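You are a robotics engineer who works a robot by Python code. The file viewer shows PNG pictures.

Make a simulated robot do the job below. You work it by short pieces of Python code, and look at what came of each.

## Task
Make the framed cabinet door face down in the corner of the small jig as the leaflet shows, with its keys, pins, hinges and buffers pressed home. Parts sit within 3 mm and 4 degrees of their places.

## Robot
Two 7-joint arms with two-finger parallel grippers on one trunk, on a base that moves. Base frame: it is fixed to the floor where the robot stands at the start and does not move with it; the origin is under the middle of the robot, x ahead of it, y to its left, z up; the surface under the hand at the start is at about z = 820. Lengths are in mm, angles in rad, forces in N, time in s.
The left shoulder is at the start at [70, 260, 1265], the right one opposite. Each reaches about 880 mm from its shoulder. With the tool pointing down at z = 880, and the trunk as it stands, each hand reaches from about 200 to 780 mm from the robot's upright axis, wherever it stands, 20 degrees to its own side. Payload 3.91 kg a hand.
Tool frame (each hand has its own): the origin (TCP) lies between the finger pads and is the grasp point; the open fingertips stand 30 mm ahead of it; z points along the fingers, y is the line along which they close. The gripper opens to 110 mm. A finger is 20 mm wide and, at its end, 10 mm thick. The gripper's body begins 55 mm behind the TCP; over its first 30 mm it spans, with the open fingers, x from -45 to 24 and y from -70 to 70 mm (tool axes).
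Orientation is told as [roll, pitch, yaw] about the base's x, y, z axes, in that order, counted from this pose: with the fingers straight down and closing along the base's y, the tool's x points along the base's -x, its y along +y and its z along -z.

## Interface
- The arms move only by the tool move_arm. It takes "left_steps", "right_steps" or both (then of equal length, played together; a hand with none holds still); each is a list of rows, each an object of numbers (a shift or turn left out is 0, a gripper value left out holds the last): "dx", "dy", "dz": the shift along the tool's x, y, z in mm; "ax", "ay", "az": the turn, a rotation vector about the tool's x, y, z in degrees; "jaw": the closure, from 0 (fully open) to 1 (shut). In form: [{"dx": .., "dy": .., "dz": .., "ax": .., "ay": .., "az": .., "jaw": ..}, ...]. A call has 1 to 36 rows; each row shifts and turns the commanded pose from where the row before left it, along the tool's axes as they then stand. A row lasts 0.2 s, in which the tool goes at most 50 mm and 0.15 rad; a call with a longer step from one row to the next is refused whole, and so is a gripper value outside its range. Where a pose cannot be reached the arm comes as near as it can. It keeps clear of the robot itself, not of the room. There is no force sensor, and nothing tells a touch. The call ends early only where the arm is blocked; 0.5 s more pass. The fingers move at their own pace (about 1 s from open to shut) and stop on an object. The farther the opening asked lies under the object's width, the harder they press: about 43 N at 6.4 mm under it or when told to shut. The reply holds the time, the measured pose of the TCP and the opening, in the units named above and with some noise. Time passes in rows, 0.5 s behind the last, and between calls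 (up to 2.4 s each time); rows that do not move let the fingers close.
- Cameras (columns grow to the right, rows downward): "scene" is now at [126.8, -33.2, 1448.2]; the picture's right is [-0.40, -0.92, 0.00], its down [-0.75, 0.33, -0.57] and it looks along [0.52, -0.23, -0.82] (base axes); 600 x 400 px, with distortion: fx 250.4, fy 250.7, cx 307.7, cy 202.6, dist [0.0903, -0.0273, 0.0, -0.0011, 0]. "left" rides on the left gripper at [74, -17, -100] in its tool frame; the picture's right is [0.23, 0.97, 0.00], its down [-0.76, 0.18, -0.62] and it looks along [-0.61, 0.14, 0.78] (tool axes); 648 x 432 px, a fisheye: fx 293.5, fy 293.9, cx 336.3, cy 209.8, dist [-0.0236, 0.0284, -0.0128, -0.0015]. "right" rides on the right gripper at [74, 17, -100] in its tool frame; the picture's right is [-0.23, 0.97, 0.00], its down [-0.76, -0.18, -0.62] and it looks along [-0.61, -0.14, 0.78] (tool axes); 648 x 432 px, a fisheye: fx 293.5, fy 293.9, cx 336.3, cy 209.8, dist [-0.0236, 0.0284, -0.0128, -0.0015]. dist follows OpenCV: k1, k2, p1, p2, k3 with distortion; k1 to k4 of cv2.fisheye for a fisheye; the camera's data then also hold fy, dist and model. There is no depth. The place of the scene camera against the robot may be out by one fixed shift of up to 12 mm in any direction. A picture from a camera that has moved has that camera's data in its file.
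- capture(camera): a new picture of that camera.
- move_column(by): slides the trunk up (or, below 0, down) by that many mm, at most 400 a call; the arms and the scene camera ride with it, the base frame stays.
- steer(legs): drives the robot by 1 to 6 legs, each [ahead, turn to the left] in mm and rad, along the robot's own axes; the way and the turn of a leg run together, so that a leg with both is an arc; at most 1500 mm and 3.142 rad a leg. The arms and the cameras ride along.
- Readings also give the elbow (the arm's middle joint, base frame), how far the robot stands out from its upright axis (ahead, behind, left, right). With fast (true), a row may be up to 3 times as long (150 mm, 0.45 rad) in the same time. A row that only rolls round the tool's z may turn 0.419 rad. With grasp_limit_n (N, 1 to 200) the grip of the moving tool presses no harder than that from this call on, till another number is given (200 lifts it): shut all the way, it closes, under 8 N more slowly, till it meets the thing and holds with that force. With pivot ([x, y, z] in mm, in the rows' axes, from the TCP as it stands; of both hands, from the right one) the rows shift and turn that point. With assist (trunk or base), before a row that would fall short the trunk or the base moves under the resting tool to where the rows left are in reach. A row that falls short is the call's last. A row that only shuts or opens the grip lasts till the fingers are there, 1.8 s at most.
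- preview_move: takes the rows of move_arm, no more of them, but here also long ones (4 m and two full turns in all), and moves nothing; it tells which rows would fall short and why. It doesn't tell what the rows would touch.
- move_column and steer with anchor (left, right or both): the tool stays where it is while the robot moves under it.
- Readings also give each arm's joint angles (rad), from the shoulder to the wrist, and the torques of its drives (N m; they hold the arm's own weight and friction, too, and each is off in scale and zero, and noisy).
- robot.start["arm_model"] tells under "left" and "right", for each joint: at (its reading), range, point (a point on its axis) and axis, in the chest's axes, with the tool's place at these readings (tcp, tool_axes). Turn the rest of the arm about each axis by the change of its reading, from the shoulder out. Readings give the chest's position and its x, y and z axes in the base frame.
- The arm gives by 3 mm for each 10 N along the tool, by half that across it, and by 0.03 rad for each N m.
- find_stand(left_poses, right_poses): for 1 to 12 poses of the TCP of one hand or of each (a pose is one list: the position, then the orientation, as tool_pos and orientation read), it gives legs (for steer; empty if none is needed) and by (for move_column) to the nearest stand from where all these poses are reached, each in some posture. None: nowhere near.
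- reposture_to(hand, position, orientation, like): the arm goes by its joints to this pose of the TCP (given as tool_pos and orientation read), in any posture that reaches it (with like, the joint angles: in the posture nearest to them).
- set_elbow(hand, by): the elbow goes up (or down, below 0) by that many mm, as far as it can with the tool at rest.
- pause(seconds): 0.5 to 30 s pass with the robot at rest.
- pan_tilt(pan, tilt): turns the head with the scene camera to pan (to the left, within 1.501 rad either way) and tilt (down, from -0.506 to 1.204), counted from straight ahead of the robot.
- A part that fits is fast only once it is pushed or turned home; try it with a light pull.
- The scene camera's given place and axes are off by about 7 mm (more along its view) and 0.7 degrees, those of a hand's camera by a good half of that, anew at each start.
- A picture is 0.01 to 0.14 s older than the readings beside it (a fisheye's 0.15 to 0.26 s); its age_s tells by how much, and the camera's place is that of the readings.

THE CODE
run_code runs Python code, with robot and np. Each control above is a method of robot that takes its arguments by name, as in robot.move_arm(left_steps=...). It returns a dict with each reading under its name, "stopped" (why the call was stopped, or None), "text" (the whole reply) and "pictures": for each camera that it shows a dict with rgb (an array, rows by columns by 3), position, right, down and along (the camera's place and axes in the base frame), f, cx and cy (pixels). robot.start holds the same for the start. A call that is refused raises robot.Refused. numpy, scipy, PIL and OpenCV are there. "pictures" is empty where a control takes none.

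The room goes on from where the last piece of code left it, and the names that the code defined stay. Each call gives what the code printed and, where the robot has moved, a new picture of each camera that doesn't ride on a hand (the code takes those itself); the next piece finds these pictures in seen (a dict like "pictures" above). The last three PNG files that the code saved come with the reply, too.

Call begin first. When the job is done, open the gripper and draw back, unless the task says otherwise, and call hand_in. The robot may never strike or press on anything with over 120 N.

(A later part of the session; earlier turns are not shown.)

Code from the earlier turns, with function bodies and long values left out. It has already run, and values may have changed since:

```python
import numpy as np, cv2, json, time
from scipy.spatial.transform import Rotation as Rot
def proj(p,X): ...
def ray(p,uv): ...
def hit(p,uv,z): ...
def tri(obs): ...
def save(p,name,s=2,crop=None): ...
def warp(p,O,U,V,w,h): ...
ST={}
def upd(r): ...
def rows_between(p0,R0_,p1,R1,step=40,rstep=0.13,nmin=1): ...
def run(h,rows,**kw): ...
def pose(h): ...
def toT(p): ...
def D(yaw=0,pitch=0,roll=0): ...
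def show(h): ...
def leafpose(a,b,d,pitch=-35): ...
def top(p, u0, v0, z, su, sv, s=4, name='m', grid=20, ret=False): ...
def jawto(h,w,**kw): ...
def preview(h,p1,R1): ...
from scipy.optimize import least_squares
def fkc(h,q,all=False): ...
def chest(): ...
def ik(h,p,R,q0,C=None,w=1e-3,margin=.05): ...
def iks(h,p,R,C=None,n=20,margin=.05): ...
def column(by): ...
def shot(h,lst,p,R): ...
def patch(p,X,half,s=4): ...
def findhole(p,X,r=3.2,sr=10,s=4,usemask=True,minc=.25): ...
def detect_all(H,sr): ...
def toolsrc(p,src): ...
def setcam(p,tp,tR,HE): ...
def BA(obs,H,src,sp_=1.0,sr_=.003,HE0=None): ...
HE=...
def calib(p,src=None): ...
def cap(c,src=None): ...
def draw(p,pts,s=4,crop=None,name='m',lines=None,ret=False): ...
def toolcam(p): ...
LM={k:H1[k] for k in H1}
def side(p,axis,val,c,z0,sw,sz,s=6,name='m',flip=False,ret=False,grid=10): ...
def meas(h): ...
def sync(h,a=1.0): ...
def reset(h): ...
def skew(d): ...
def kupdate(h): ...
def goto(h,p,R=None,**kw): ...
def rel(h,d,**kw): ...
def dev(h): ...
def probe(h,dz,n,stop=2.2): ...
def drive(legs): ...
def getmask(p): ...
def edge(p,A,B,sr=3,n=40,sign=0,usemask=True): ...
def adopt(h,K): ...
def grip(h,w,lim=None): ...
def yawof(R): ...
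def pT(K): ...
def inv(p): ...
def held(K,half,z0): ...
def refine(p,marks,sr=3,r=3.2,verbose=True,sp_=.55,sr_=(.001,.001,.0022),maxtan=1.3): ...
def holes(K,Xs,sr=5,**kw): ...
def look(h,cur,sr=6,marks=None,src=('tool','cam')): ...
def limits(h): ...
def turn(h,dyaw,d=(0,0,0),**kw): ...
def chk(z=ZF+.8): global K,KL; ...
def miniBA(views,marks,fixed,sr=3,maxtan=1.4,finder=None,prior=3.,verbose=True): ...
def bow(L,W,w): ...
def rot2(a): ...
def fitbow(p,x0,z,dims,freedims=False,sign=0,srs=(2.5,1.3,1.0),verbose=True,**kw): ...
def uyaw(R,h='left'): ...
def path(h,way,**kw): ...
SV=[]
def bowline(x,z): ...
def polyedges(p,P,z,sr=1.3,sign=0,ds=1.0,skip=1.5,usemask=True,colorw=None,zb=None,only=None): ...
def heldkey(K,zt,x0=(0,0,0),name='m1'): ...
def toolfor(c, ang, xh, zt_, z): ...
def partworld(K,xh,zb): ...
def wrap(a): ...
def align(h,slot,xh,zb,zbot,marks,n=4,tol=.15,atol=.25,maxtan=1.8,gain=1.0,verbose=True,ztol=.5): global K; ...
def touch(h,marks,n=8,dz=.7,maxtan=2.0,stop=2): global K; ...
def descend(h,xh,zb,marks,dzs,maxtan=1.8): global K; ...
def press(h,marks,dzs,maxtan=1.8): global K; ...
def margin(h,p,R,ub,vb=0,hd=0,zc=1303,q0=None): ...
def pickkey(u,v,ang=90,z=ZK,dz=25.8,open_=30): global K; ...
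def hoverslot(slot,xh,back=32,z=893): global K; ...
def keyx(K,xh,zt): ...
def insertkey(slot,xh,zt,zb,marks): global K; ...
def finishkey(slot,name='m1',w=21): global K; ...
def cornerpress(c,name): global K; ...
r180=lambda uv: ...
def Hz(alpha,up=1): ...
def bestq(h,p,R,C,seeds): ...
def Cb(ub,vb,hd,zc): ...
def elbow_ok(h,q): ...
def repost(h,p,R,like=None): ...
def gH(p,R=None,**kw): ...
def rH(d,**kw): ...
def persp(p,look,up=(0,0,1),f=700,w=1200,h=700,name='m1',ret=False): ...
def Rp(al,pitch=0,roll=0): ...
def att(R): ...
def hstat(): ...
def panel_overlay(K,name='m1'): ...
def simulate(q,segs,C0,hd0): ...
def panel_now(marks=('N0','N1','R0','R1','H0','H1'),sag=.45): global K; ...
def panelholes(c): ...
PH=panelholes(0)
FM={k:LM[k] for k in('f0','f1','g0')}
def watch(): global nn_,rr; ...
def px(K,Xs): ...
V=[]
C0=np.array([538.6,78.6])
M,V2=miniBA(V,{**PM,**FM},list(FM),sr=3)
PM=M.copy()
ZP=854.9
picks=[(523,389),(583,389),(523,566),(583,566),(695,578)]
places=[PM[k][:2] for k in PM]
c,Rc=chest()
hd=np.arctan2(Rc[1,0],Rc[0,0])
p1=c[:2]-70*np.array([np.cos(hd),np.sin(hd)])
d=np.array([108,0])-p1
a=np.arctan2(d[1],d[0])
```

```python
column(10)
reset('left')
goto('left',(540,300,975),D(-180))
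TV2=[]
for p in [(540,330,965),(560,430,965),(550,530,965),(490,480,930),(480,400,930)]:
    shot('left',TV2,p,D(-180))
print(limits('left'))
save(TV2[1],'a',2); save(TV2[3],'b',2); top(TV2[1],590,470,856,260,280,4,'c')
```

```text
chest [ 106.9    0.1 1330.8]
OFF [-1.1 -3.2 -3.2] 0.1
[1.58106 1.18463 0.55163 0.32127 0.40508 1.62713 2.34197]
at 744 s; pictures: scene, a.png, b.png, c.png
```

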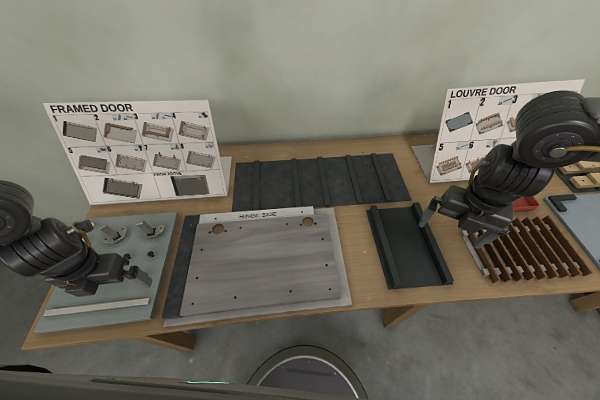

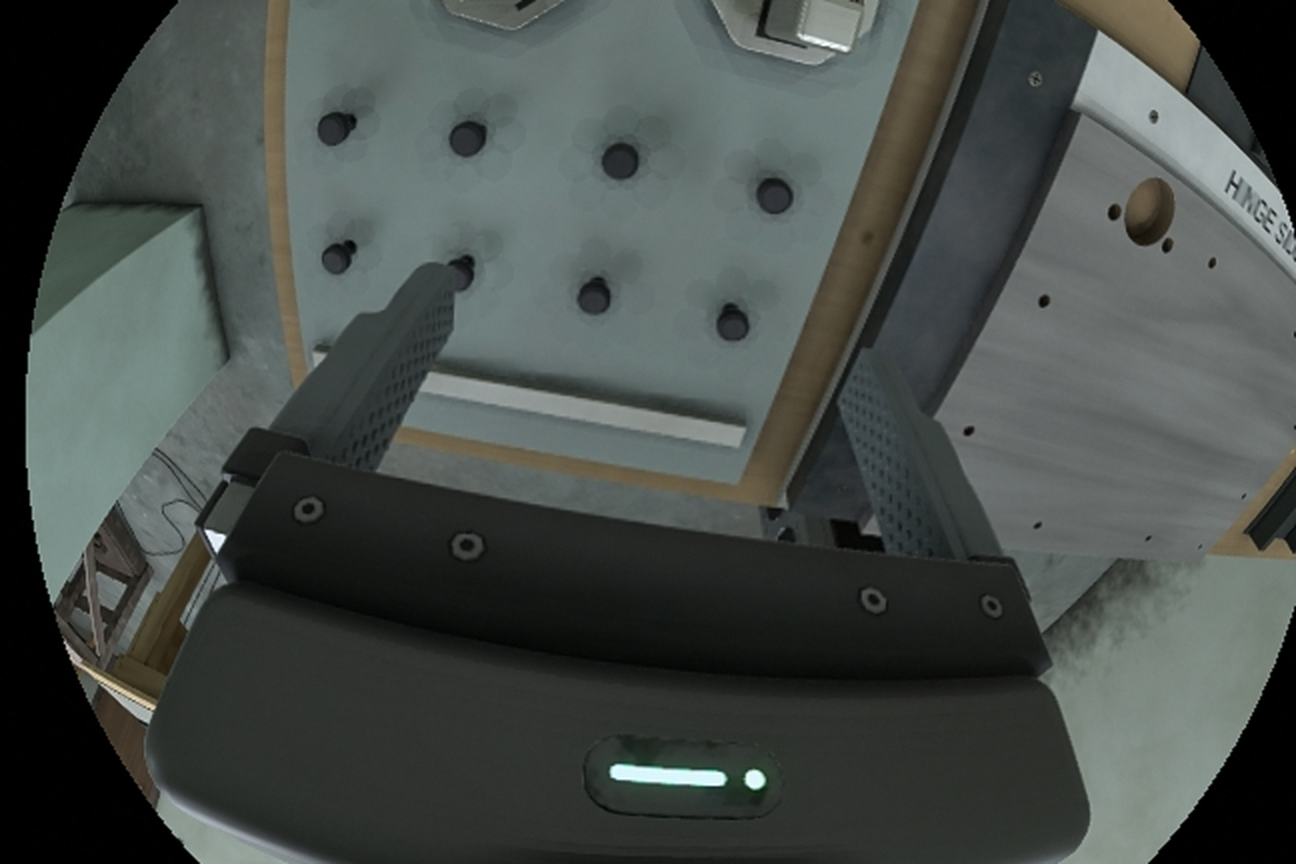

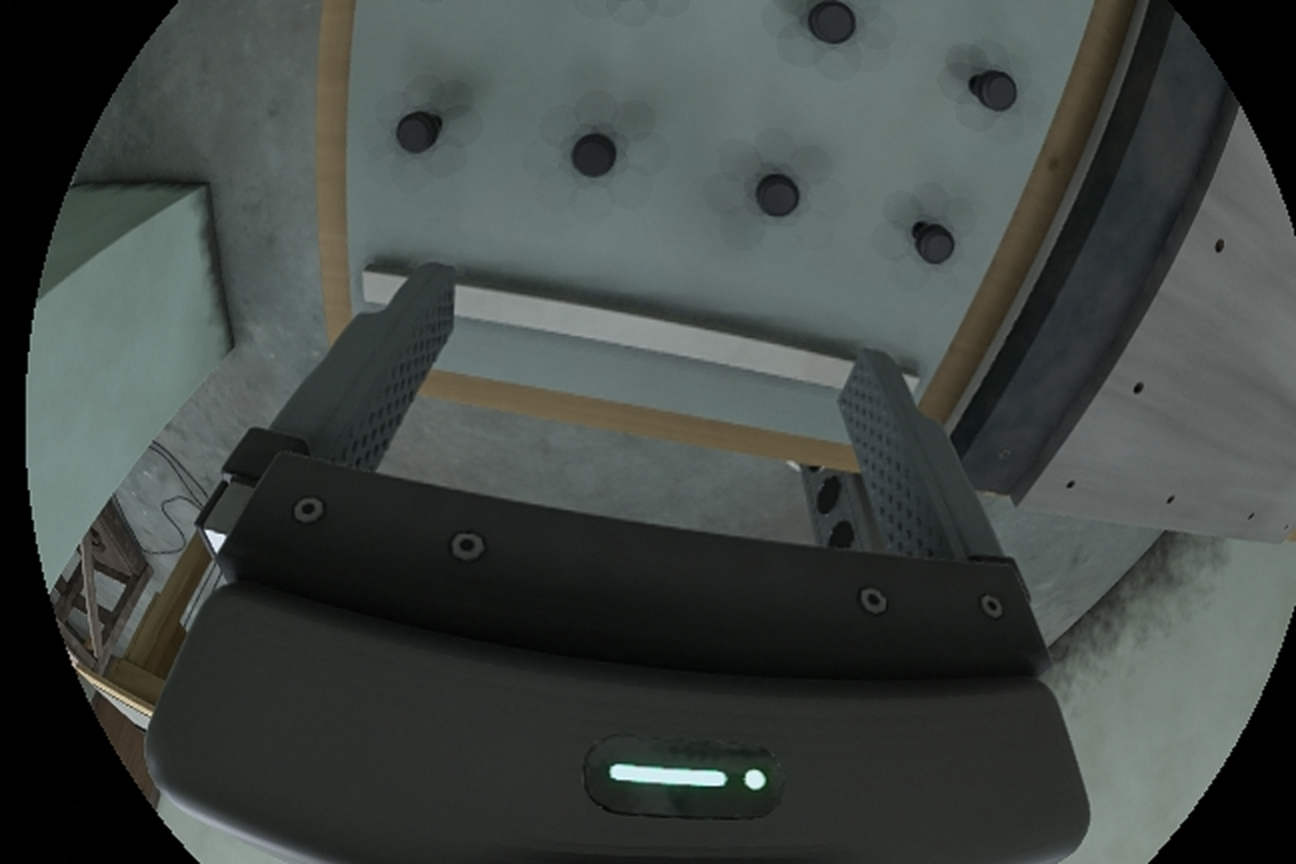

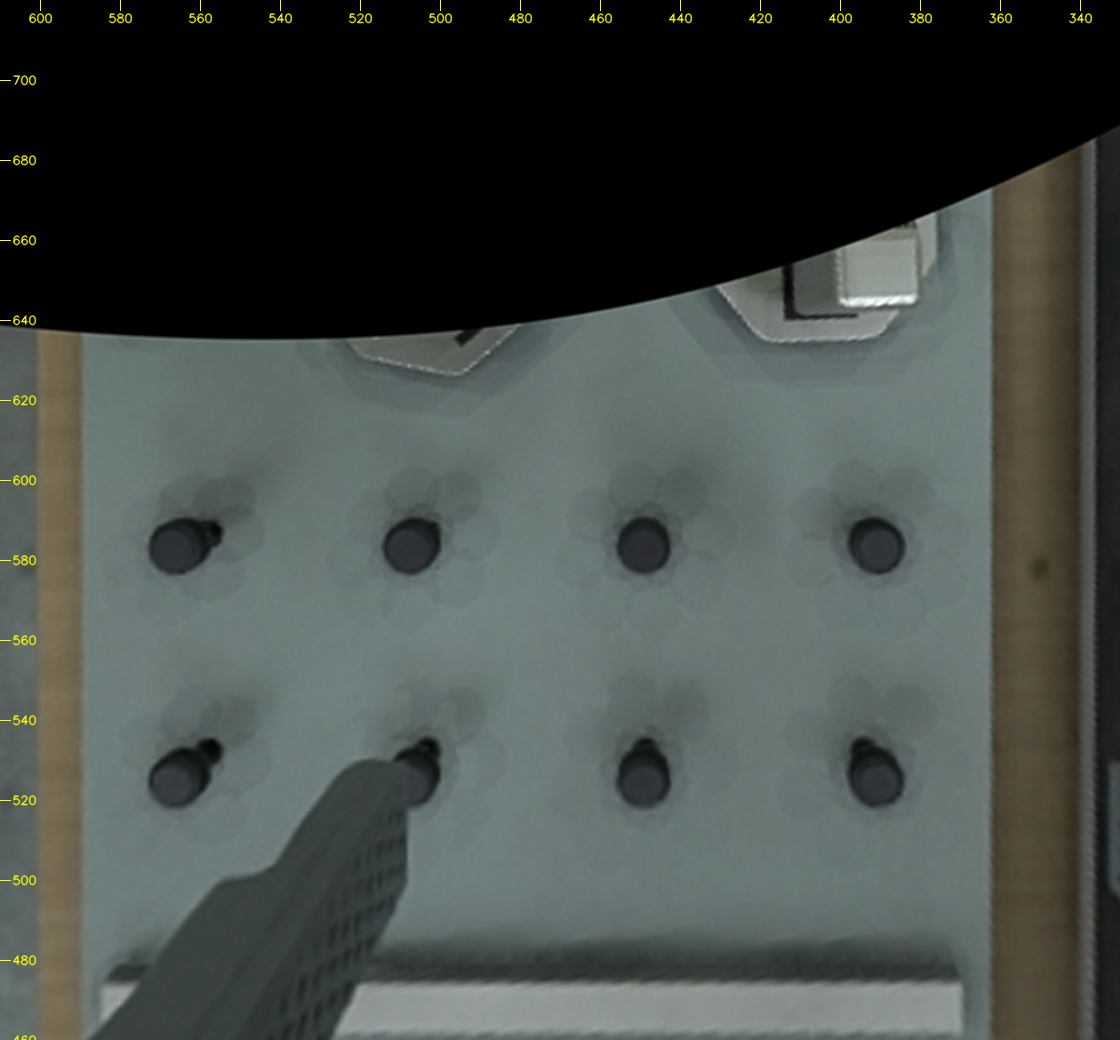

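```python
ims=[]
for K_,X in [(TV2[4],(524,507,848)),(TV2[4],(524,566,848)),(TV2[4],(524,390,848)),(TV2[3],(524,390,848)),(TV2[2],(524,390,848)),(TV2[0],(524,449,848))]:
    ims.append(persp(K_,X,f=np.linalg.norm(K_['position']-np.array(X))*10,w=400,h=400,name=None,ret=True))
save(np.vstack([np.hstack(ims[:3]),np.hstack(ims[3:])]),'a',1)
ims=[]
for K_ in SV:
    print(K_['position'].round(0))
    for X in [(524,390,848),(524,449,848),(583,390,848)]:
        ims.append(persp(K_,X,f=np.linalg.norm(K_['position']-np.array(X))*8,w=360,h=360,name=None,ret=True))
save(np.vstack([np.hstack(ims[i*3:i*3+3]) for i in range(len(SV))]),'b',1)
```

```text
[458. 729. 914.]
[536. 734. 924.]
[526. 709. 946.]
at 744 s; pictures: a.png, b.png
```

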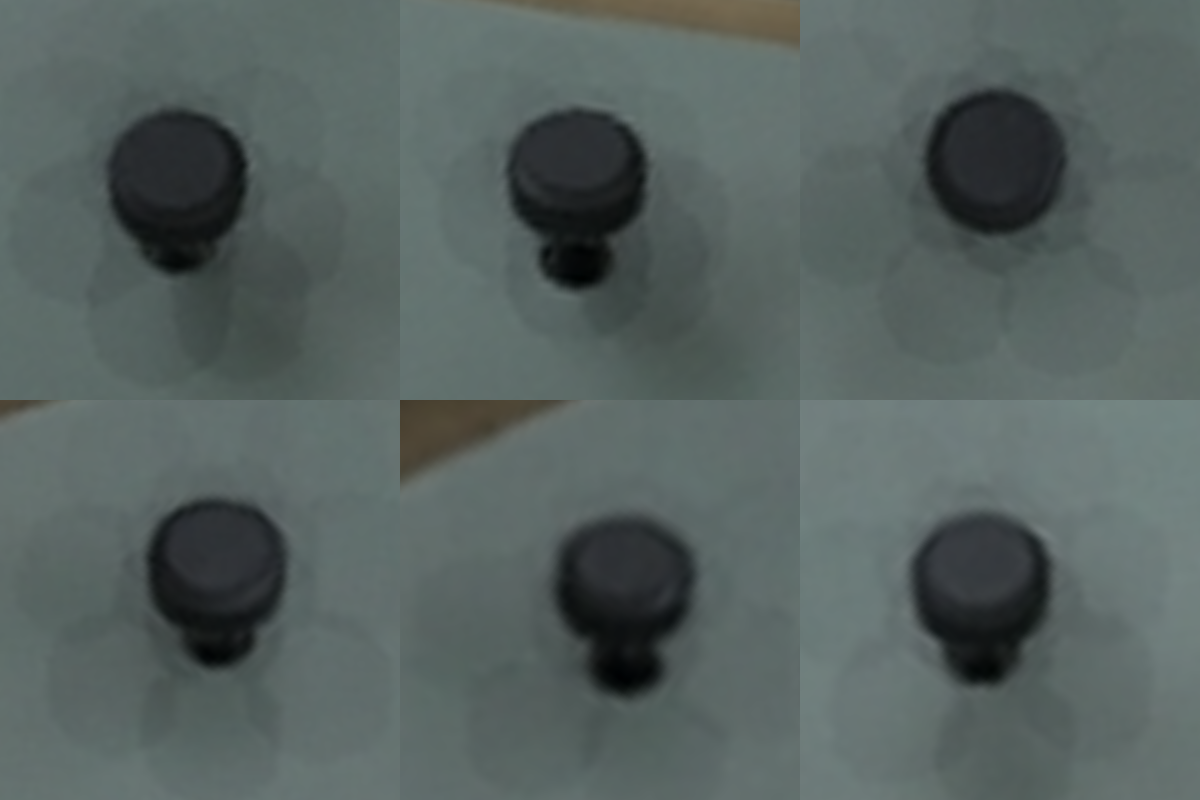

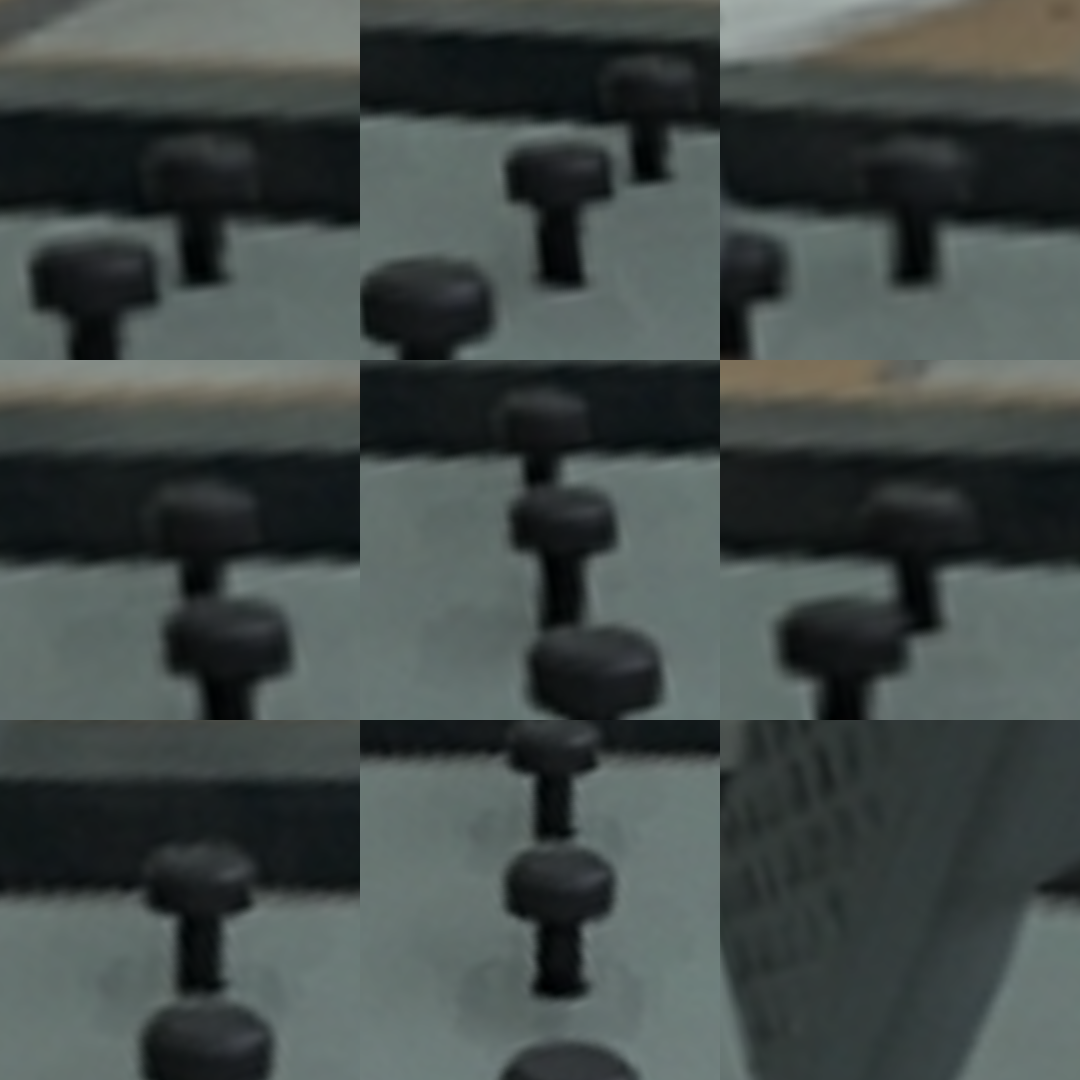

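```python
def revpts(c,prof,ax=(0,0,1),n=48):
    ax=np.array(ax,float); ax/=np.linalg.norm(ax); e1=np.cross(ax,[0,1,0]); e1/=np.linalg.norm(e1); e2=np.cross(ax,e1); a=np.linspace(0,2*np.pi,n,endpoint=False)
    return np.concatenate([np.array(c,float)+ax*z+r*(np.cos(a)[:,None]*e1+np.sin(a)[:,None]*e2) for z,r in prof])
def siledges(K,P3,sr=2.5,sign=1,usemask=True,avoid=None,n=40,ming=2.):
    uv=proj(K,P3); a=np.linspace(0,2*np.pi,n,endpoint=False); N=np.c_[np.cos(a),np.sin(a)]; s=np.arange(-sr,sr+.01,.1); out=[]
    g=K['rgb'].astype(np.float32).mean(2); mask=getmask(K) if usemask else None
    for nv in N:
        d=uv@nv; w=np.exp((d-d.max())/.08); x=(uv*w[:,None]).sum(0)/w.sum(); x=x+nv*(d.max()-x@nv); t=np.array([-nv[1],nv[0]])
        if avoid is not None and np.min(np.linalg.norm(avoid-(x+nv*1.),axis=1))<1.8: continue
        S=(x+s[None,:,None]*nv+np.array([-.5,0,.5])[:,None,None]*t).astype(np.float32)
        if S[...,0].min()<2 or S[...,0].max()>645 or S[...,1].min()<2 or S[...,1].max()>429: continue
        if usemask and cv2.remap(mask,S[...,0],S[...,1],cv2.INTER_NEAREST,borderValue=1).max(): continue
        pr=cv2.remap(g,S[...,0],S[...,1],cv2.INTER_CUBIC).mean(0); gr=np.gradient(pr)*10*sign
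        j=np.argmax(gr)
        if gr[j]<ming or j==0 or j==len(s)-1: continue
        w=np.maximum(gr-.4*gr[j],0); w[np.abs(s-s[j])>1.3]=0
        out.append((*nv,x@nv+(w*s).sum()/w.sum()))
    return np.array(out).reshape(-1,3)
def silres(K,P3,E): return (proj(K,P3)@E[:,:2].T).max(0)-E[:,2]
def headprof(R=6.5,T=6,ch=1.5): return [(0,R-ch),(-ch,R),(-T,R)]
def stemavoid(K,c,zb=836,r=3.6): return proj(K,revpts(c,[(z,r) for z in np.arange(-6,zb-c[2]-.1,-1.)],n=20))
def darkblob(K,X,sr=8,r=6.5):
    im=top(K,X[0],X[1],X[2],2*(sr+r+3),2*(sr+r+3),2,None,0,ret=True).astype(np.float32).mean(2); im[im<6]=100
    k=np.zeros((int(4*r)+1,)*2,np.float32); cv2.circle(k,(int(2*r),)*2,int(2*r),1,-1); f=cv2.filter2D(im,-1,k/k.sum()); h=im.shape[0]//2; m=int(2*sr)
    f=f[h-m:h+m+1,h-m:h+m+1]; i,j=np.unravel_index(np.argmin(f),f.shape); return np.array([X[0]-(i-m)/2,X[1]-(j-m)/2,X[2]])
PIN0=[np.array([u,v,853.5]) for u in (525,583.5) for v in (390.5,449,507.5,565.5)]
views=TV2; obs=[]
for j,K_ in enumerate(views):
    for i,X in enumerate(PIN0):
        if getmask(K_)[tuple(np.clip(np.round(proj(K_,X)).astype(int)[::-1],0,[431,647]))]: continue
        c=darkblob(K_,X-[0,0,3],5)+[0,0,3]
        for it in range(3):
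            E=siledges(K_,revpts(c,headprof()),avoid=stemavoid(K_,c))
            if len(E)<15: break
            s=least_squares(lambda x:silres(K_,revpts([x[0],x[1],c[2]],headprof(x[2])),E),[c[0],c[1],6.5],loss='cauchy',f_scale=.2); c=np.array([s.x[0],s.x[1],c[2]])
        else: obs.append((j,i,E)); print(j,i,s.x.round(2),len(E),np.abs(s.fun).mean().round(2))
def f(x):
    P=x[:16].reshape(8,2); zt,R,T,ch=x[16:20]; dv=x[20:].reshape(-1,6); out=[]
    Ks=[setcam(K_,K_['T'][0]+d[:3],Rot.from_rotvec(d[3:]/200).as_matrix()@K_['T'][1],HE['left']) for K_,d in zip(views,dv)]
    for j,i,E in obs: out.append(silres(Ks[j],revpts([P[i,0],P[i,1],zt],headprof(R,T,ch)),E)/.3)
    return np.r_[np.concatenate(out),(dv/[.8,.8,.8,.25,.25,.6]).ravel()]
s=least_squares(f,np.r_[np.array(PIN0)[:,:2].ravel(),853.5,6.5,6,1.5,np.zeros(6*len(views))],loss='soft_l1',max_nfev=25,diff_step=None)
print(s.x[:16].reshape(8,2).round(2),s.x[16:20].round(2),s.x[20:].reshape(-1,6).round(2),np.abs(s.fun).mean())
PINS=[np.r_[a,s.x[16]] for a in s.x[:16].reshape(8,2)]; HP=s.x[17:20].copy()
```

```text
0 0 [522.02 388.5    6.76] 31 0.12
0 1 [521.87 448.54   6.82] 31 0.08
0 2 [521.77 508.58   6.77] 31 0.06
0 3 [521.72 568.58   6.78] 31 0.05
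0 4 [582.03 388.47   6.83] 36 0.08
0 5 [581.95 448.5    6.83] 31 0.07
0 6 [581.79 508.63   6.79] 31 0.09
0 7 [581.66 568.69   6.74] 32 0.09
1 0 [522.59 389.75   6.8 ] 31 0.13
1 1 [522.43 449.42   6.74] 32 0.13
1 3 [522.39 568.79   6.74] 32 0.08
1 4 [582.16 389.63   6.82] 33 0.11
1 5 [582.15 449.36   6.79] 36 0.09
1 6 [582.06 509.03   6.78] 31 0.08
1 7 [582.03 568.75   6.79] 31 0.08
2 0 [521.5  390.51   6.72] 31 0.09
2 1 [521.35 450.64   6.76] 32 0.08
2 2 [521.2  510.45   6.74] 31 0.07
2 3 [521.21 570.4    6.84] 32 0.12
2 4 [581.3  390.38   6.78] 32 0.07
2 5 [581.31 450.55   6.88] 31 0.09
2 6 [581.16 510.45   6.86] 36 0.09
2 7 [581.17 570.39   6.82] 36 0.08
3 0 [521.42 388.17   6.87] 31 0.05
3 1 [521.42 448.4    6.85] 33 0.1
3 2 [521.3  508.42   6.84] 37 0.09
3 3 [521.39 568.32   6.81] 31 0.09
3 4 [581.55 388.11   6.84] 32 0.08
3 5 [581.44 448.25   6.88] 29 0.07
4 0 [521.45 387.57   6.86] 40 0.09
4 1 [521.38 447.69   6.85] 38 0.1
4 2 [521.38 507.52   6.78] 31 0.07
4 3 [521.36 567.28   6.8 ] 32 0.06
[[521.18 388.53]
 [521.06 449.01]
 [520.96 509.34]
 [520.94 569.64]
 [581.52 388.5 ]
 [581.43 448.93]
 [581.31 509.32]
 [581.26 569.69]] [853.32   6.9    7.06   2.89] [[-0.28 -0.17 -0.11 -0.07  0.07 -0.07]
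 [-0.02 -0.47  1.09 -0.12  0.01  0.17]
 [ 0.49 -0.89  0.06 -0.04  0.07  0.08]
 [-0.09  0.73 -0.48  0.27  0.04  0.11]
 [-0.04  1.01 -0.19  0.2   0.01  0.15]] 0.3170846083588605
at 744 s; pictures: none, as the robot has not moved
```

```python
HPF=headprof(6.85,6.3,2.0)
PINS=[np.array([u,388.5+60.1*k,853.4]) for u in (521.3,581.5) for k in range(4)]
def fithead(K,X,prof=None,blob=5,usemask=True,stem=True,sign=1):
    prof=prof or HPF; c=np.array(X,float)
    if blob: c=darkblob(K,c-[0,0,3],blob)+[0,0,3]
    for it in range(3):
        E=siledges(K,revpts(c,prof),avoid=stemavoid(K,c) if stem else None,usemask=usemask,sign=sign)
        if len(E)<10: return None
        s=least_squares(lambda x:silres(K,revpts([x[0],x[1],c[2]],prof),E),c[:2],loss='cauchy',f_scale=.2); c=np.array([s.x[0],s.x[1],c[2]])
    return c,len(E),np.abs(s.fun).mean()
def totool(K,X): return K['T'][1].T@(np.array(X)-K['T'][0])
i=0; X=PINS[i]
goto('left',(X[0],X[1],925),D(-180),jaw=32,tail=3)
grip('left',32,20)
goto('left',(X[0],X[1],897),D(-180),step=15,tail=2)
K=cap('left'); pT(K); f=fithead(K,X); print(f,totool(K,f[0]))
draw(K,[f[0]],4,(200,60,460,260),'a',lines=[revpts(f[0],HPF[:1]),revpts(f[0],HPF[2:])])
```

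```text
left width 32.0
T [520.8  388.44 896.38] [  -0.07    0.22 -179.95]
(array([521.09311468, 388.37564705, 853.4       ]), 33, np.float64(0.12706565227391176)) [ 0.12193618  0.11268441 42.98049829]
at 748 s; pictures: scene, a.png
```

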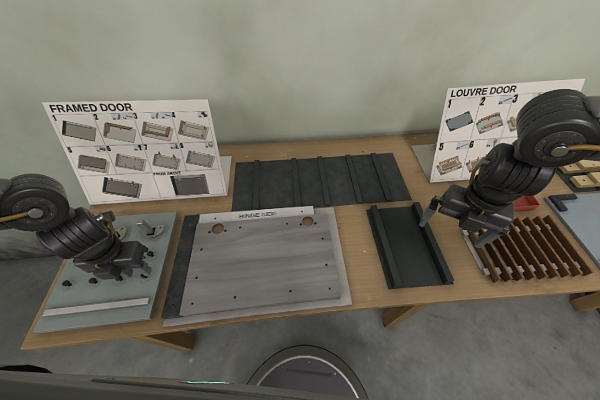

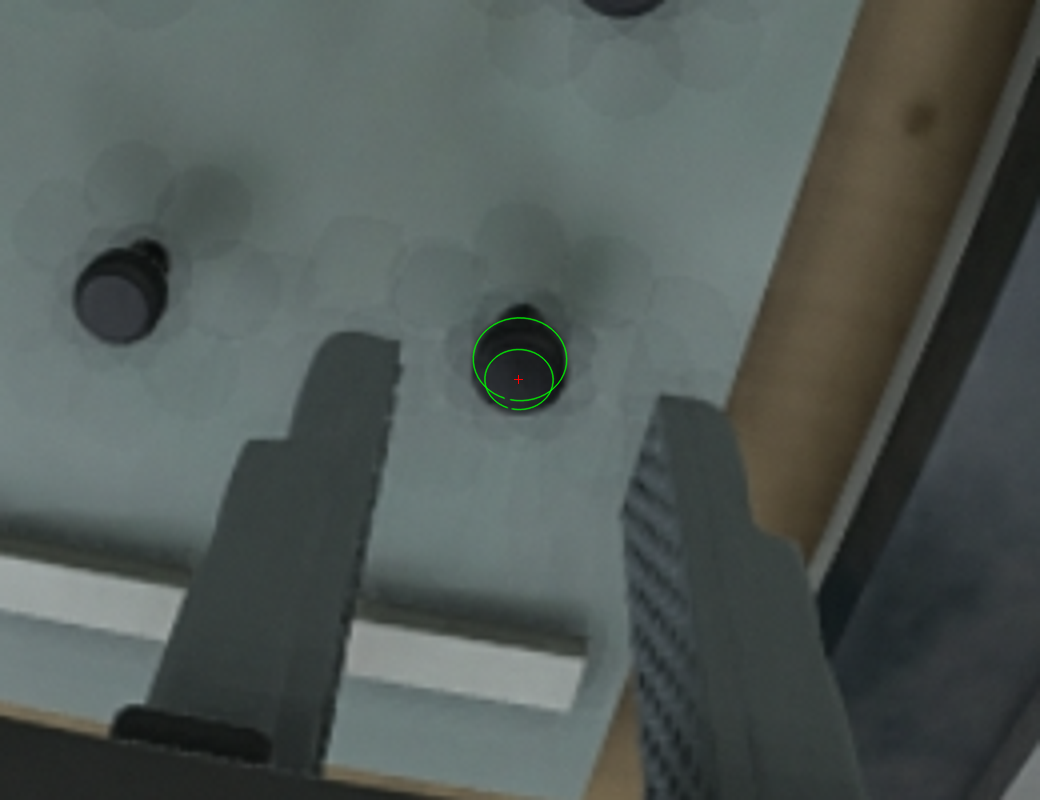

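```python
goto('left',(X[0],X[1],875.3),D(-180),step=8,tail=2,free=False)
K0=cap('left'); pT(K0); f=fithead(K0,X,usemask=False); print(f,totool(K0,f[0]))
grip('left',0,20)
K1=cap('left',('tool','cam')); pT(K1)
a=draw(K0,[f[0]],5,(270,110,390,230),None,ret=True); b=draw(K1,[f[0]],5,(270,110,390,230),None,ret=True); save(np.hstack([a,b]),'a',1)
```

```text
T [521.45 388.36 876.2 ] [  -0.06    0.22 -179.93]
(array([521.76596519, 387.84872007, 853.4       ]), 33, np.float64(0.10802860471433096)) [ 0.22761384  0.53679984 22.79964328]
left width 12.7
T [521.41 388.47 876.34] [  -0.07    0.34 -179.89]
at 750 s; pictures: scene, a.png
```

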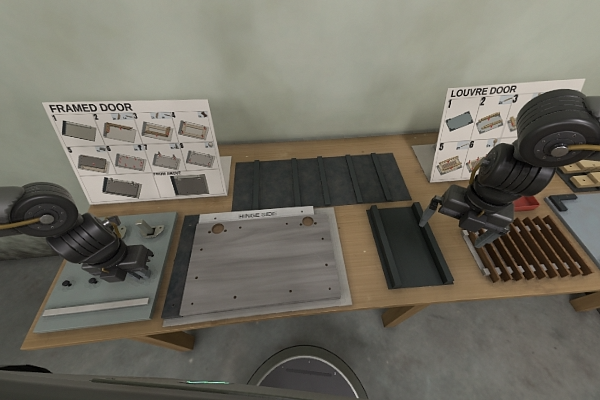

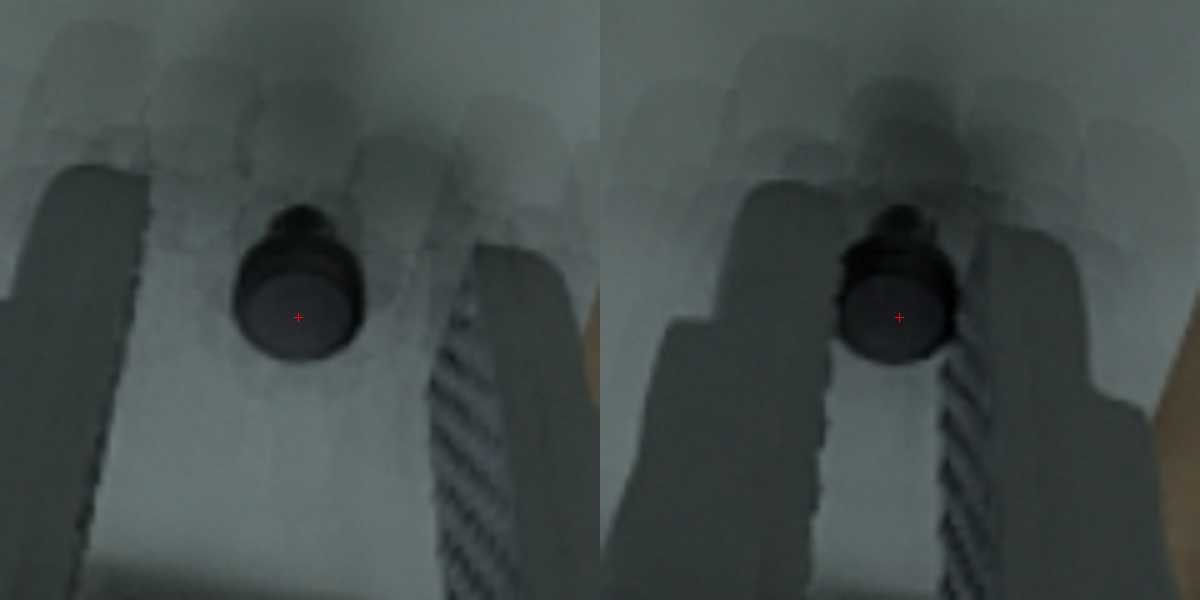

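```python
path('left',[((X[0],X[1],893),D(-180),6),((X[0],X[1],925),D(-180),15)],tail=1)
K2=cap('left')
goto('left',(540,120,930),D(-180),tail=2)
K3=cap('left'); print(ST['left_grip_width'])
a=draw(K2,[],5,(270,100,390,220),None,ret=True); b=draw(K3,[],5,(270,100,390,220),None,ret=True); save(np.hstack([a,b]),'a',1)
for p,R in [((540,-60,900),D(-270)),((540,-30,900),D(-270)),((540,-30,920),D(-270,20)),((540,-30,920),D(-270,-20))]:
    print(margin('right',np.array(p,float),R,107,0,-11,1331),R.round(2).tolist())
```

```text
12.7
0.2 [[0.0, -1.0, 0.0], [-1.0, -0.0, 0.0], [0.0, 0.0, -1.0]]
0.2 [[0.0, -1.0, 0.0], [-1.0, -0.0, 0.0], [0.0, 0.0, -1.0]]
-1 [[0.0, -1.0, 0.0], [-0.94, -0.0, -0.34], [0.34, -0.0, -0.94]]
0.4 [[0.0, -1.0, -0.0], [-0.94, -0.0, 0.34], [-0.34, 0.0, -0.94]]
at 754 s; pictures: scene, a.png
```

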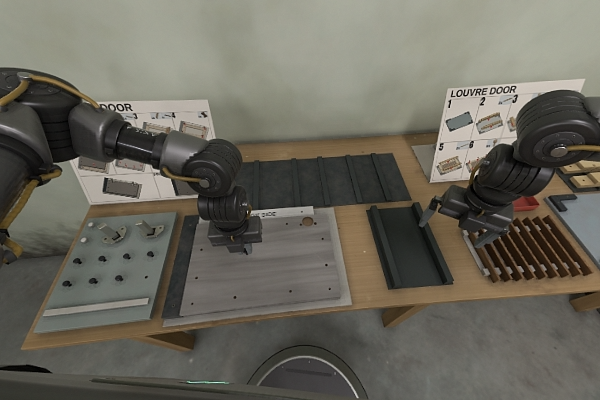

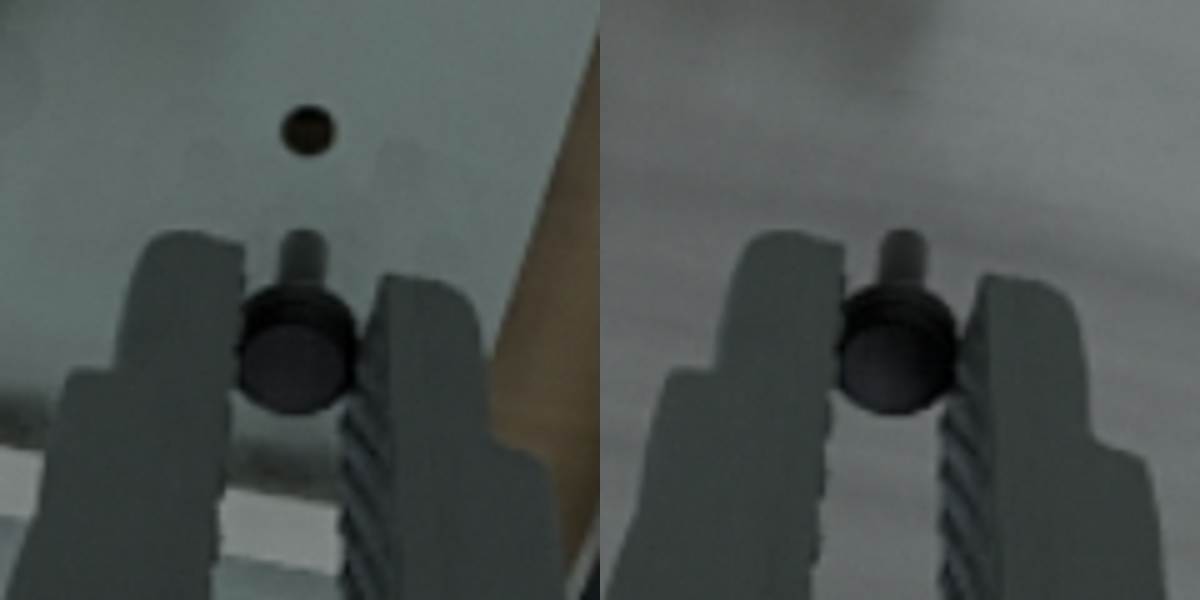

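```python
goto('left',(540,115,975),D(-180),tail=1)
reset('right'); print(margin('right',np.array((540,0,915),float),D(-270,-40),107,0,-11,1331))
path('right',[((520,-250,1000),D(-240)),((540,-120,960),D(-270,-20)),((540,0,915),D(-270,-40))],dry=True)
```

```text
0.4
13 every row is in reach
at 755 s; pictures: scene
```

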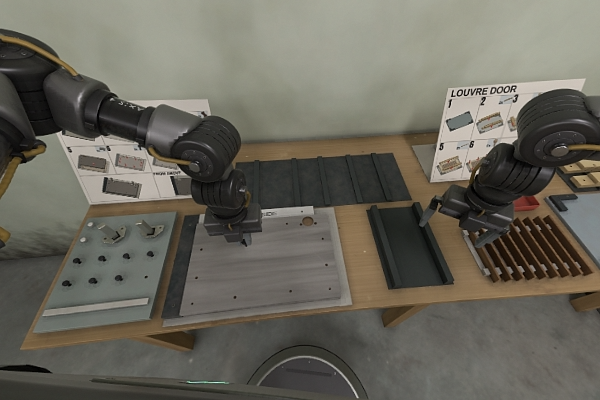

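```python
path('right',[((520,-250,1000),D(-240)),((540,-120,960),D(-270,-20)),((540,0,915),D(-270,-40))],tail=2)
Kr=cap('right'); Kl=cap('left'); pT(Kl); pT(Kr); print(Kr['position'])
save(Kr,'a',2)
tp,tR=Kl['T']; side(Kr,'v',tp[1],tp[0],tp[2]-35,70,70,12,'b')
```

```text
T [540.49 114.36 976.43] [   0.1     0.   -179.96]
T [539.92   0.6  915.45] [  0.13 -39.97  90.  ]
[ 520.37797844 -123.64702946  945.65959611]
at 759 s; pictures: scene, a.png, b.png
```

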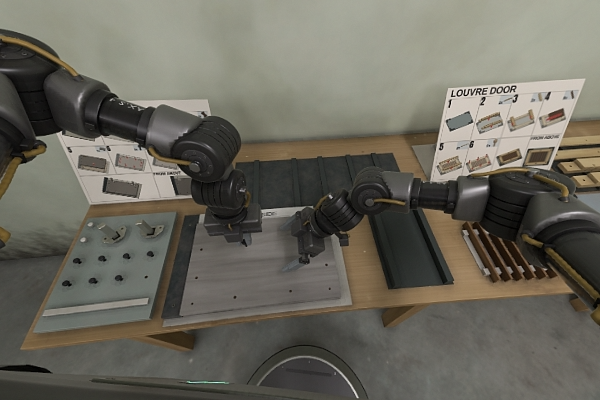

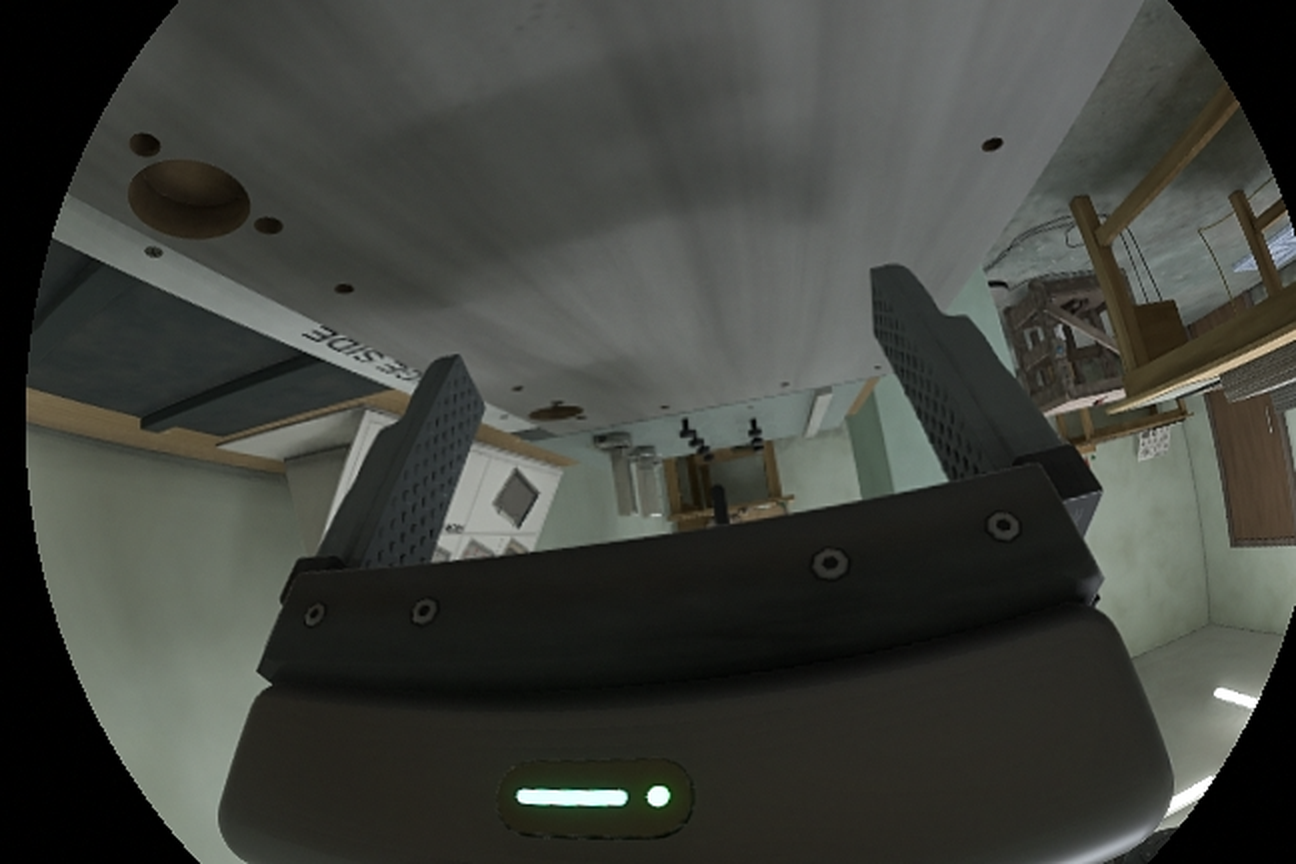

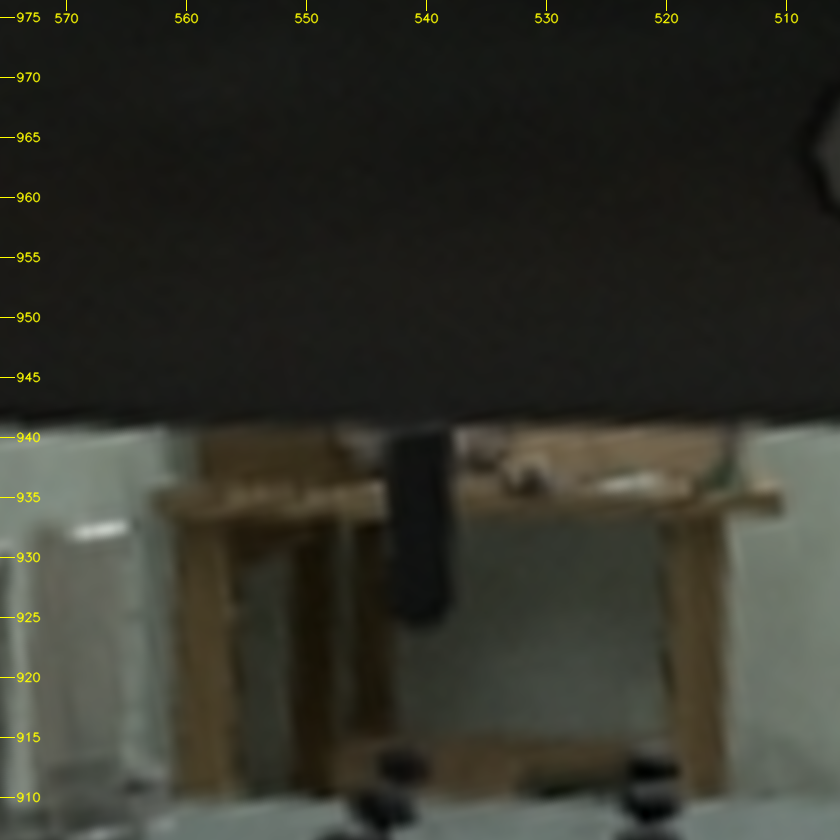

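```python
goto('right',(540,-10,930),D(-270,-35),tail=1)
goto('left',(540,115,935),D(-180),tail=2)
Kr=refine(cap('right'),{**PM,**FM},maxtan=3); Kl=refine(cap('left'),{**PM,**FM},maxtan=2); pT(Kl); pT(Kr)
tp,tR=Kl['T']; side(Kr,'v',tp[1],tp[0],tp[2]-35,70,70,12,'b')
```

```text
refine ['h0', 'h1', 'n1', 'f1'] [ 1.56  0.53 -1.06] [ 0.2 -1.2 -0.8] res 0.35
refine ['h1', 'l0', 'l1', 'r1', 'n1', 'f1'] [ 1.66  0.52 -0.4 ] [0.1 0.3 0.8] res 0.16
T [542.72 114.92 935.68] [   0.04    0.04 -179.93]
T [540.5   -9.08 928.7 ] [ -0.12 -34.98  89.77]
at 761 s; pictures: scene, b.png
```

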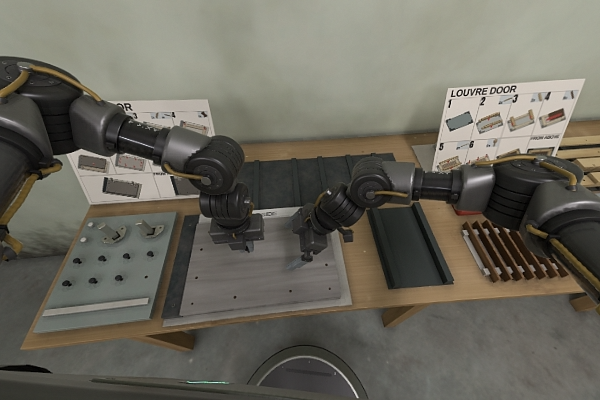

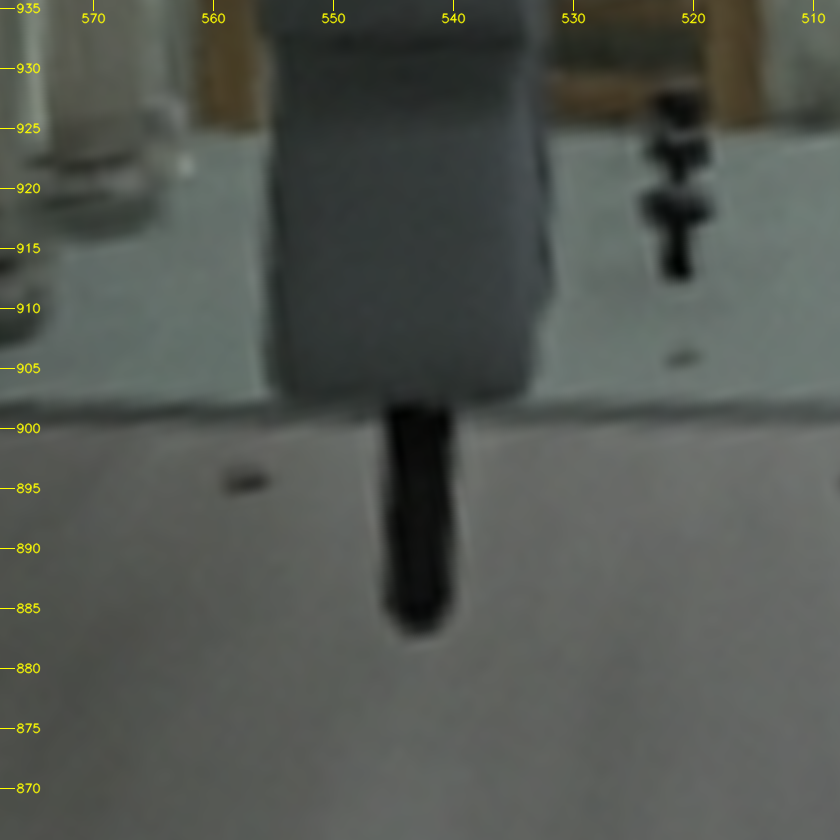

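```python
path('right',[((540,-120,970),D(-270,-20)),((500,-300,1010),D(-230))])
def pinhand(K,zt=22.9,L=30.,show_=None):
    T=toolcam(K); c=np.array([0,0.3,zt]); 
    for it in range(3):
        E=siledges(T,revpts(c,HPF,(0,0,-1)),usemask=False,n=72); a=np.degrees(np.arctan2(E[:,1],E[:,0])); E=E[(abs(a-97)<40)|((abs(a+85)<45)&(abs(a+85)>25))]
        s=least_squares(lambda x:silres(T,revpts([x[0],x[1],zt],HPF,(0,0,-1)),E),c[:2],loss='cauchy',f_scale=.2); c=np.array([*s.x,zt])
    t=np.array([c[0],c[1],zt+L]); prof=[(0,1.7),(1.6,2.9),(6,2.9)]
    for it in range(4):
        E2=siledges(T,revpts(t,prof,(0,0,-1)),usemask=False,n=72,sr=2.2,ming=1.); a=np.degrees(np.arctan2(E2[:,1],E2[:,0])); E2=E2[(abs(a+88)<95)|(a>175)]
        s2=least_squares(lambda x:silres(T,revpts([x[0],x[1],zt+L],prof,(0,0,-1)),E2),t[:2],loss='cauchy',f_scale=.2); t=np.array([*s2.x,zt+L])
    print('head',c.round(2),len(E),np.abs(s.fun).mean().round(2),'tip',t.round(2),len(E2),np.abs(s2.fun).mean().round(2))
    if show_: draw(T,[c,t],8,(295,125,365,195),show_,lines=[revpts(c,HPF[1:2],(0,0,-1)),revpts(t,prof[1:2],(0,0,-1))])
    return c,t
pinhand(K3); pinhand(K2); c,t=pinhand(Kl,show_='a')
```

```text
head [-0.33  0.1  22.9 ] 25 0.09 tip [-0.95  0.78 52.9 ] 38 0.13
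head [-0.31  0.13 22.9 ] 25 0.08 tip [-0.94  0.77 52.9 ] 38 0.11
head [-0.31  0.11 22.9 ] 25 0.09 tip [-0.95  0.8  52.9 ] 38 0.16
at 763 s; pictures: scene, a.png
```

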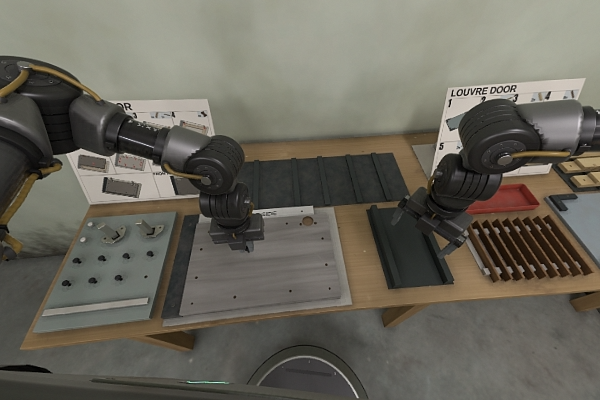

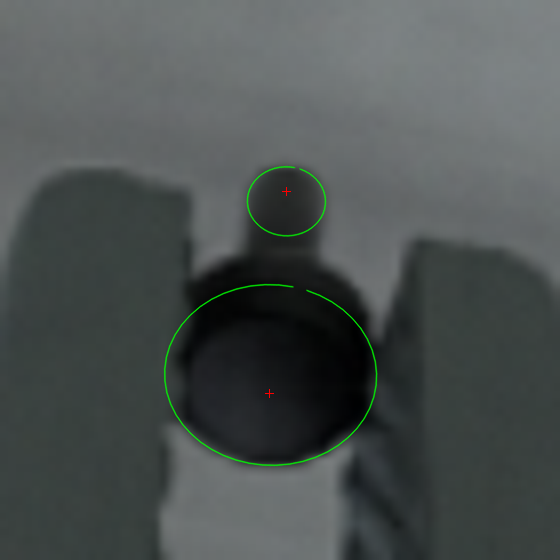

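```python
C0=np.mean([PM[k] for k in PM],0); print(C0)
X2={'d0':(93.5,157.5),'d1':(93.5,112.5),'d2':(93.5,-112.5),'d3':(93.5,-157.5),'b0':(-104,172),'b1':(-104,-172)}
X2={k:C0+np.r_[o,0] for k,o in X2.items()}
for k,X in X2.items():
    out=[]
    for K_ in V2:
        d=X-K_['position']
        if np.hypot(d[0],d[1])<-d[2]*1.3:
            f=findhole(K_,X,r=4 if k[0]=='d' else 2.8,sr=4)
            if f: out.append(np.r_[f[1][:2],f[2]])
    print(k,np.round(out,2).tolist())
    if out: X2[k]=np.r_[np.median(out,0)[:2],ZP]
print([ (k,np.round(findhole(V2[3],PM[k],sr=3)[2],2)) for k in ('h0','l0')])
```

```text
[538.1157828  79.0046702 854.9      ]
d0 [[631.87, 236.21, 4.16], [631.83, 236.2, 4.16], [631.85, 236.39, 4.16]]
d1 [[631.9, 191.28, 4.16], [631.84, 191.29, 4.16], [631.86, 191.47, 4.18]]
d2 [[632.03, -33.43, 4.09], [631.98, -33.46, 4.11], [632.01, -33.44, 4.21], [631.85, -33.5, 4.14]]
d3 [[632.06, -78.41, 4.1], [632.06, -78.4, 4.18], [631.94, -78.45, 4.23]]
b0 [[434.3, 250.74, 2.73], [434.45, 250.7, 2.74]]
b1 [[434.25, -92.79, 2.71], [434.1, -92.79, 2.79], [434.24, -92.67, 2.69]]
Traceback (most recent call last):
  File "code128", line 13, in <module>
    print([ (k,np.round(findhole(V2[3],PM[k],sr=3)[2],2)) for k in ('h0','l0')])
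                        ~~~~~~~~~~~~~~~~~~~~~~~~~~^^^
TypeError: 'NoneType' object is not subscriptable
at 763 s; pictures: none, as the robot has not moved
```

```python
MK={**PM,**X2,**FM}
def refine2(p,marks=None,sr=3.5,maxtan=1.7,sp_=1.2,sr_=(.001,.001,.003),verbose=False):
    marks=marks or MK; o=[]
    for k,X in marks.items():
        d=np.array(X)-p['position']
        if np.hypot(d[0],d[1])>-d[2]*maxtan: continue
        f=findhole(inv(p),X,r=3,sr=sr,minc=.03) if k[0]=='g' else findhole(p,X,sr=sr,r={'d':4.1,'b':2.75}.get(k[0],3.2),minc=.12 if k[0]=='f' else .25)
        if f: o.append((k,np.array(X),f[0]))
    if not o:
        q=dict(p); q['nmarks']=0; return q
    tp,tR=p['T']; X=np.array([a[1] for a in o]); uv=np.array([a[2] for a in o]); sg=np.array([.3 if a[0][0]=='g' else .15 for a in o])[:,None]
    def mk(x):
        T=(tp+x[:3],Rot.from_rotvec(x[3:]).as_matrix()@tR); q=setcam(p,T[0],T[1],HE[p['hand']]); q['T']=T; return q
    s=least_squares(lambda x:np.r_[((proj(mk(x),X)-uv)/sg).ravel(),x[:3]/sp_,x[3:]/np.array(sr_)],np.zeros(6),x_scale=[1,1,1,.005,.005,.005],loss='soft_l1',f_scale=2)
    if verbose: print('refine',[a[0] for a in o],s.x[:3].round(2),(s.x[3:]*1e3).round(1),'res',np.abs(s.fun[:2*len(o)]*.15).max().round(2))
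    q=mk(s.x); q['nmarks']=len(o); return q
def tipw(K,t): return K['T'][0]+K['T'][1]@t
def aimat(H,t,ztip,n=4,tol=.2,own=None,r=3.2,verbose=True):
    global K
    for i in range(n+1):
        K=refine2(cap('left',('tool','cam')),{k:v for k,v in MK.items() if k!=own}); w=tipw(K,t)
        f=findhole(K,H,r=r,sr=2.5,usemask=False,minc=.2) if own else None
        Hh=f[1] if f is not None and abs(f[2]-r)<.45 else H
        e=np.r_[Hh[:2],ztip]-w
        if verbose: print(' marks',K['nmarks'],'tip',w.round(2),'own',None if f is None else (f[1][:2]-H[:2]).round(2),None if f is None else round(f[2],2),'err',e.round(2))
        if (np.hypot(*e[:2])<tol and abs(e[2])<.8) or i==n: break
        rel('left',e,free=False,quiet=True,tail=2,step=8)
    return e
t=np.array([-.4,.65,52.9]); H=PM['l0']
path('left',[((H[0],H[1],940),D(-180)),((H[0]-1,H[1]+.5,ZP+52.9+16),D(-180),15)],tail=2)
aimat(H,t,ZP+16,own='l0')
draw(K,[H,tipw(K,t)],8,(295,115,365,195),'a')
```

```text
marks 4 tip [575.76 252.71 869.2 ] own [-0.24  0.17] 3.4 err [ 2.12 -1.4   1.7 ]
 marks 4 tip [578.42 250.73 871.58] own [-0.19  0.1 ] 3.41 err [-0.49  0.51 -0.68]
 marks 4 tip [578.91 250.69 870.08] own [-0.11  0.08] 3.44 err [-0.89  0.54  0.82]
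 marks 4 tip [577.95 252.03 872.01] own [-0.22  0.13] 3.38 err [-0.04 -0.76 -1.11]
 marks 4 tip [578.23 250.94 870.89] own [-0.15  0.07] 3.44 err [-0.24  0.27  0.01]
at 768 s; pictures: scene, a.png
```

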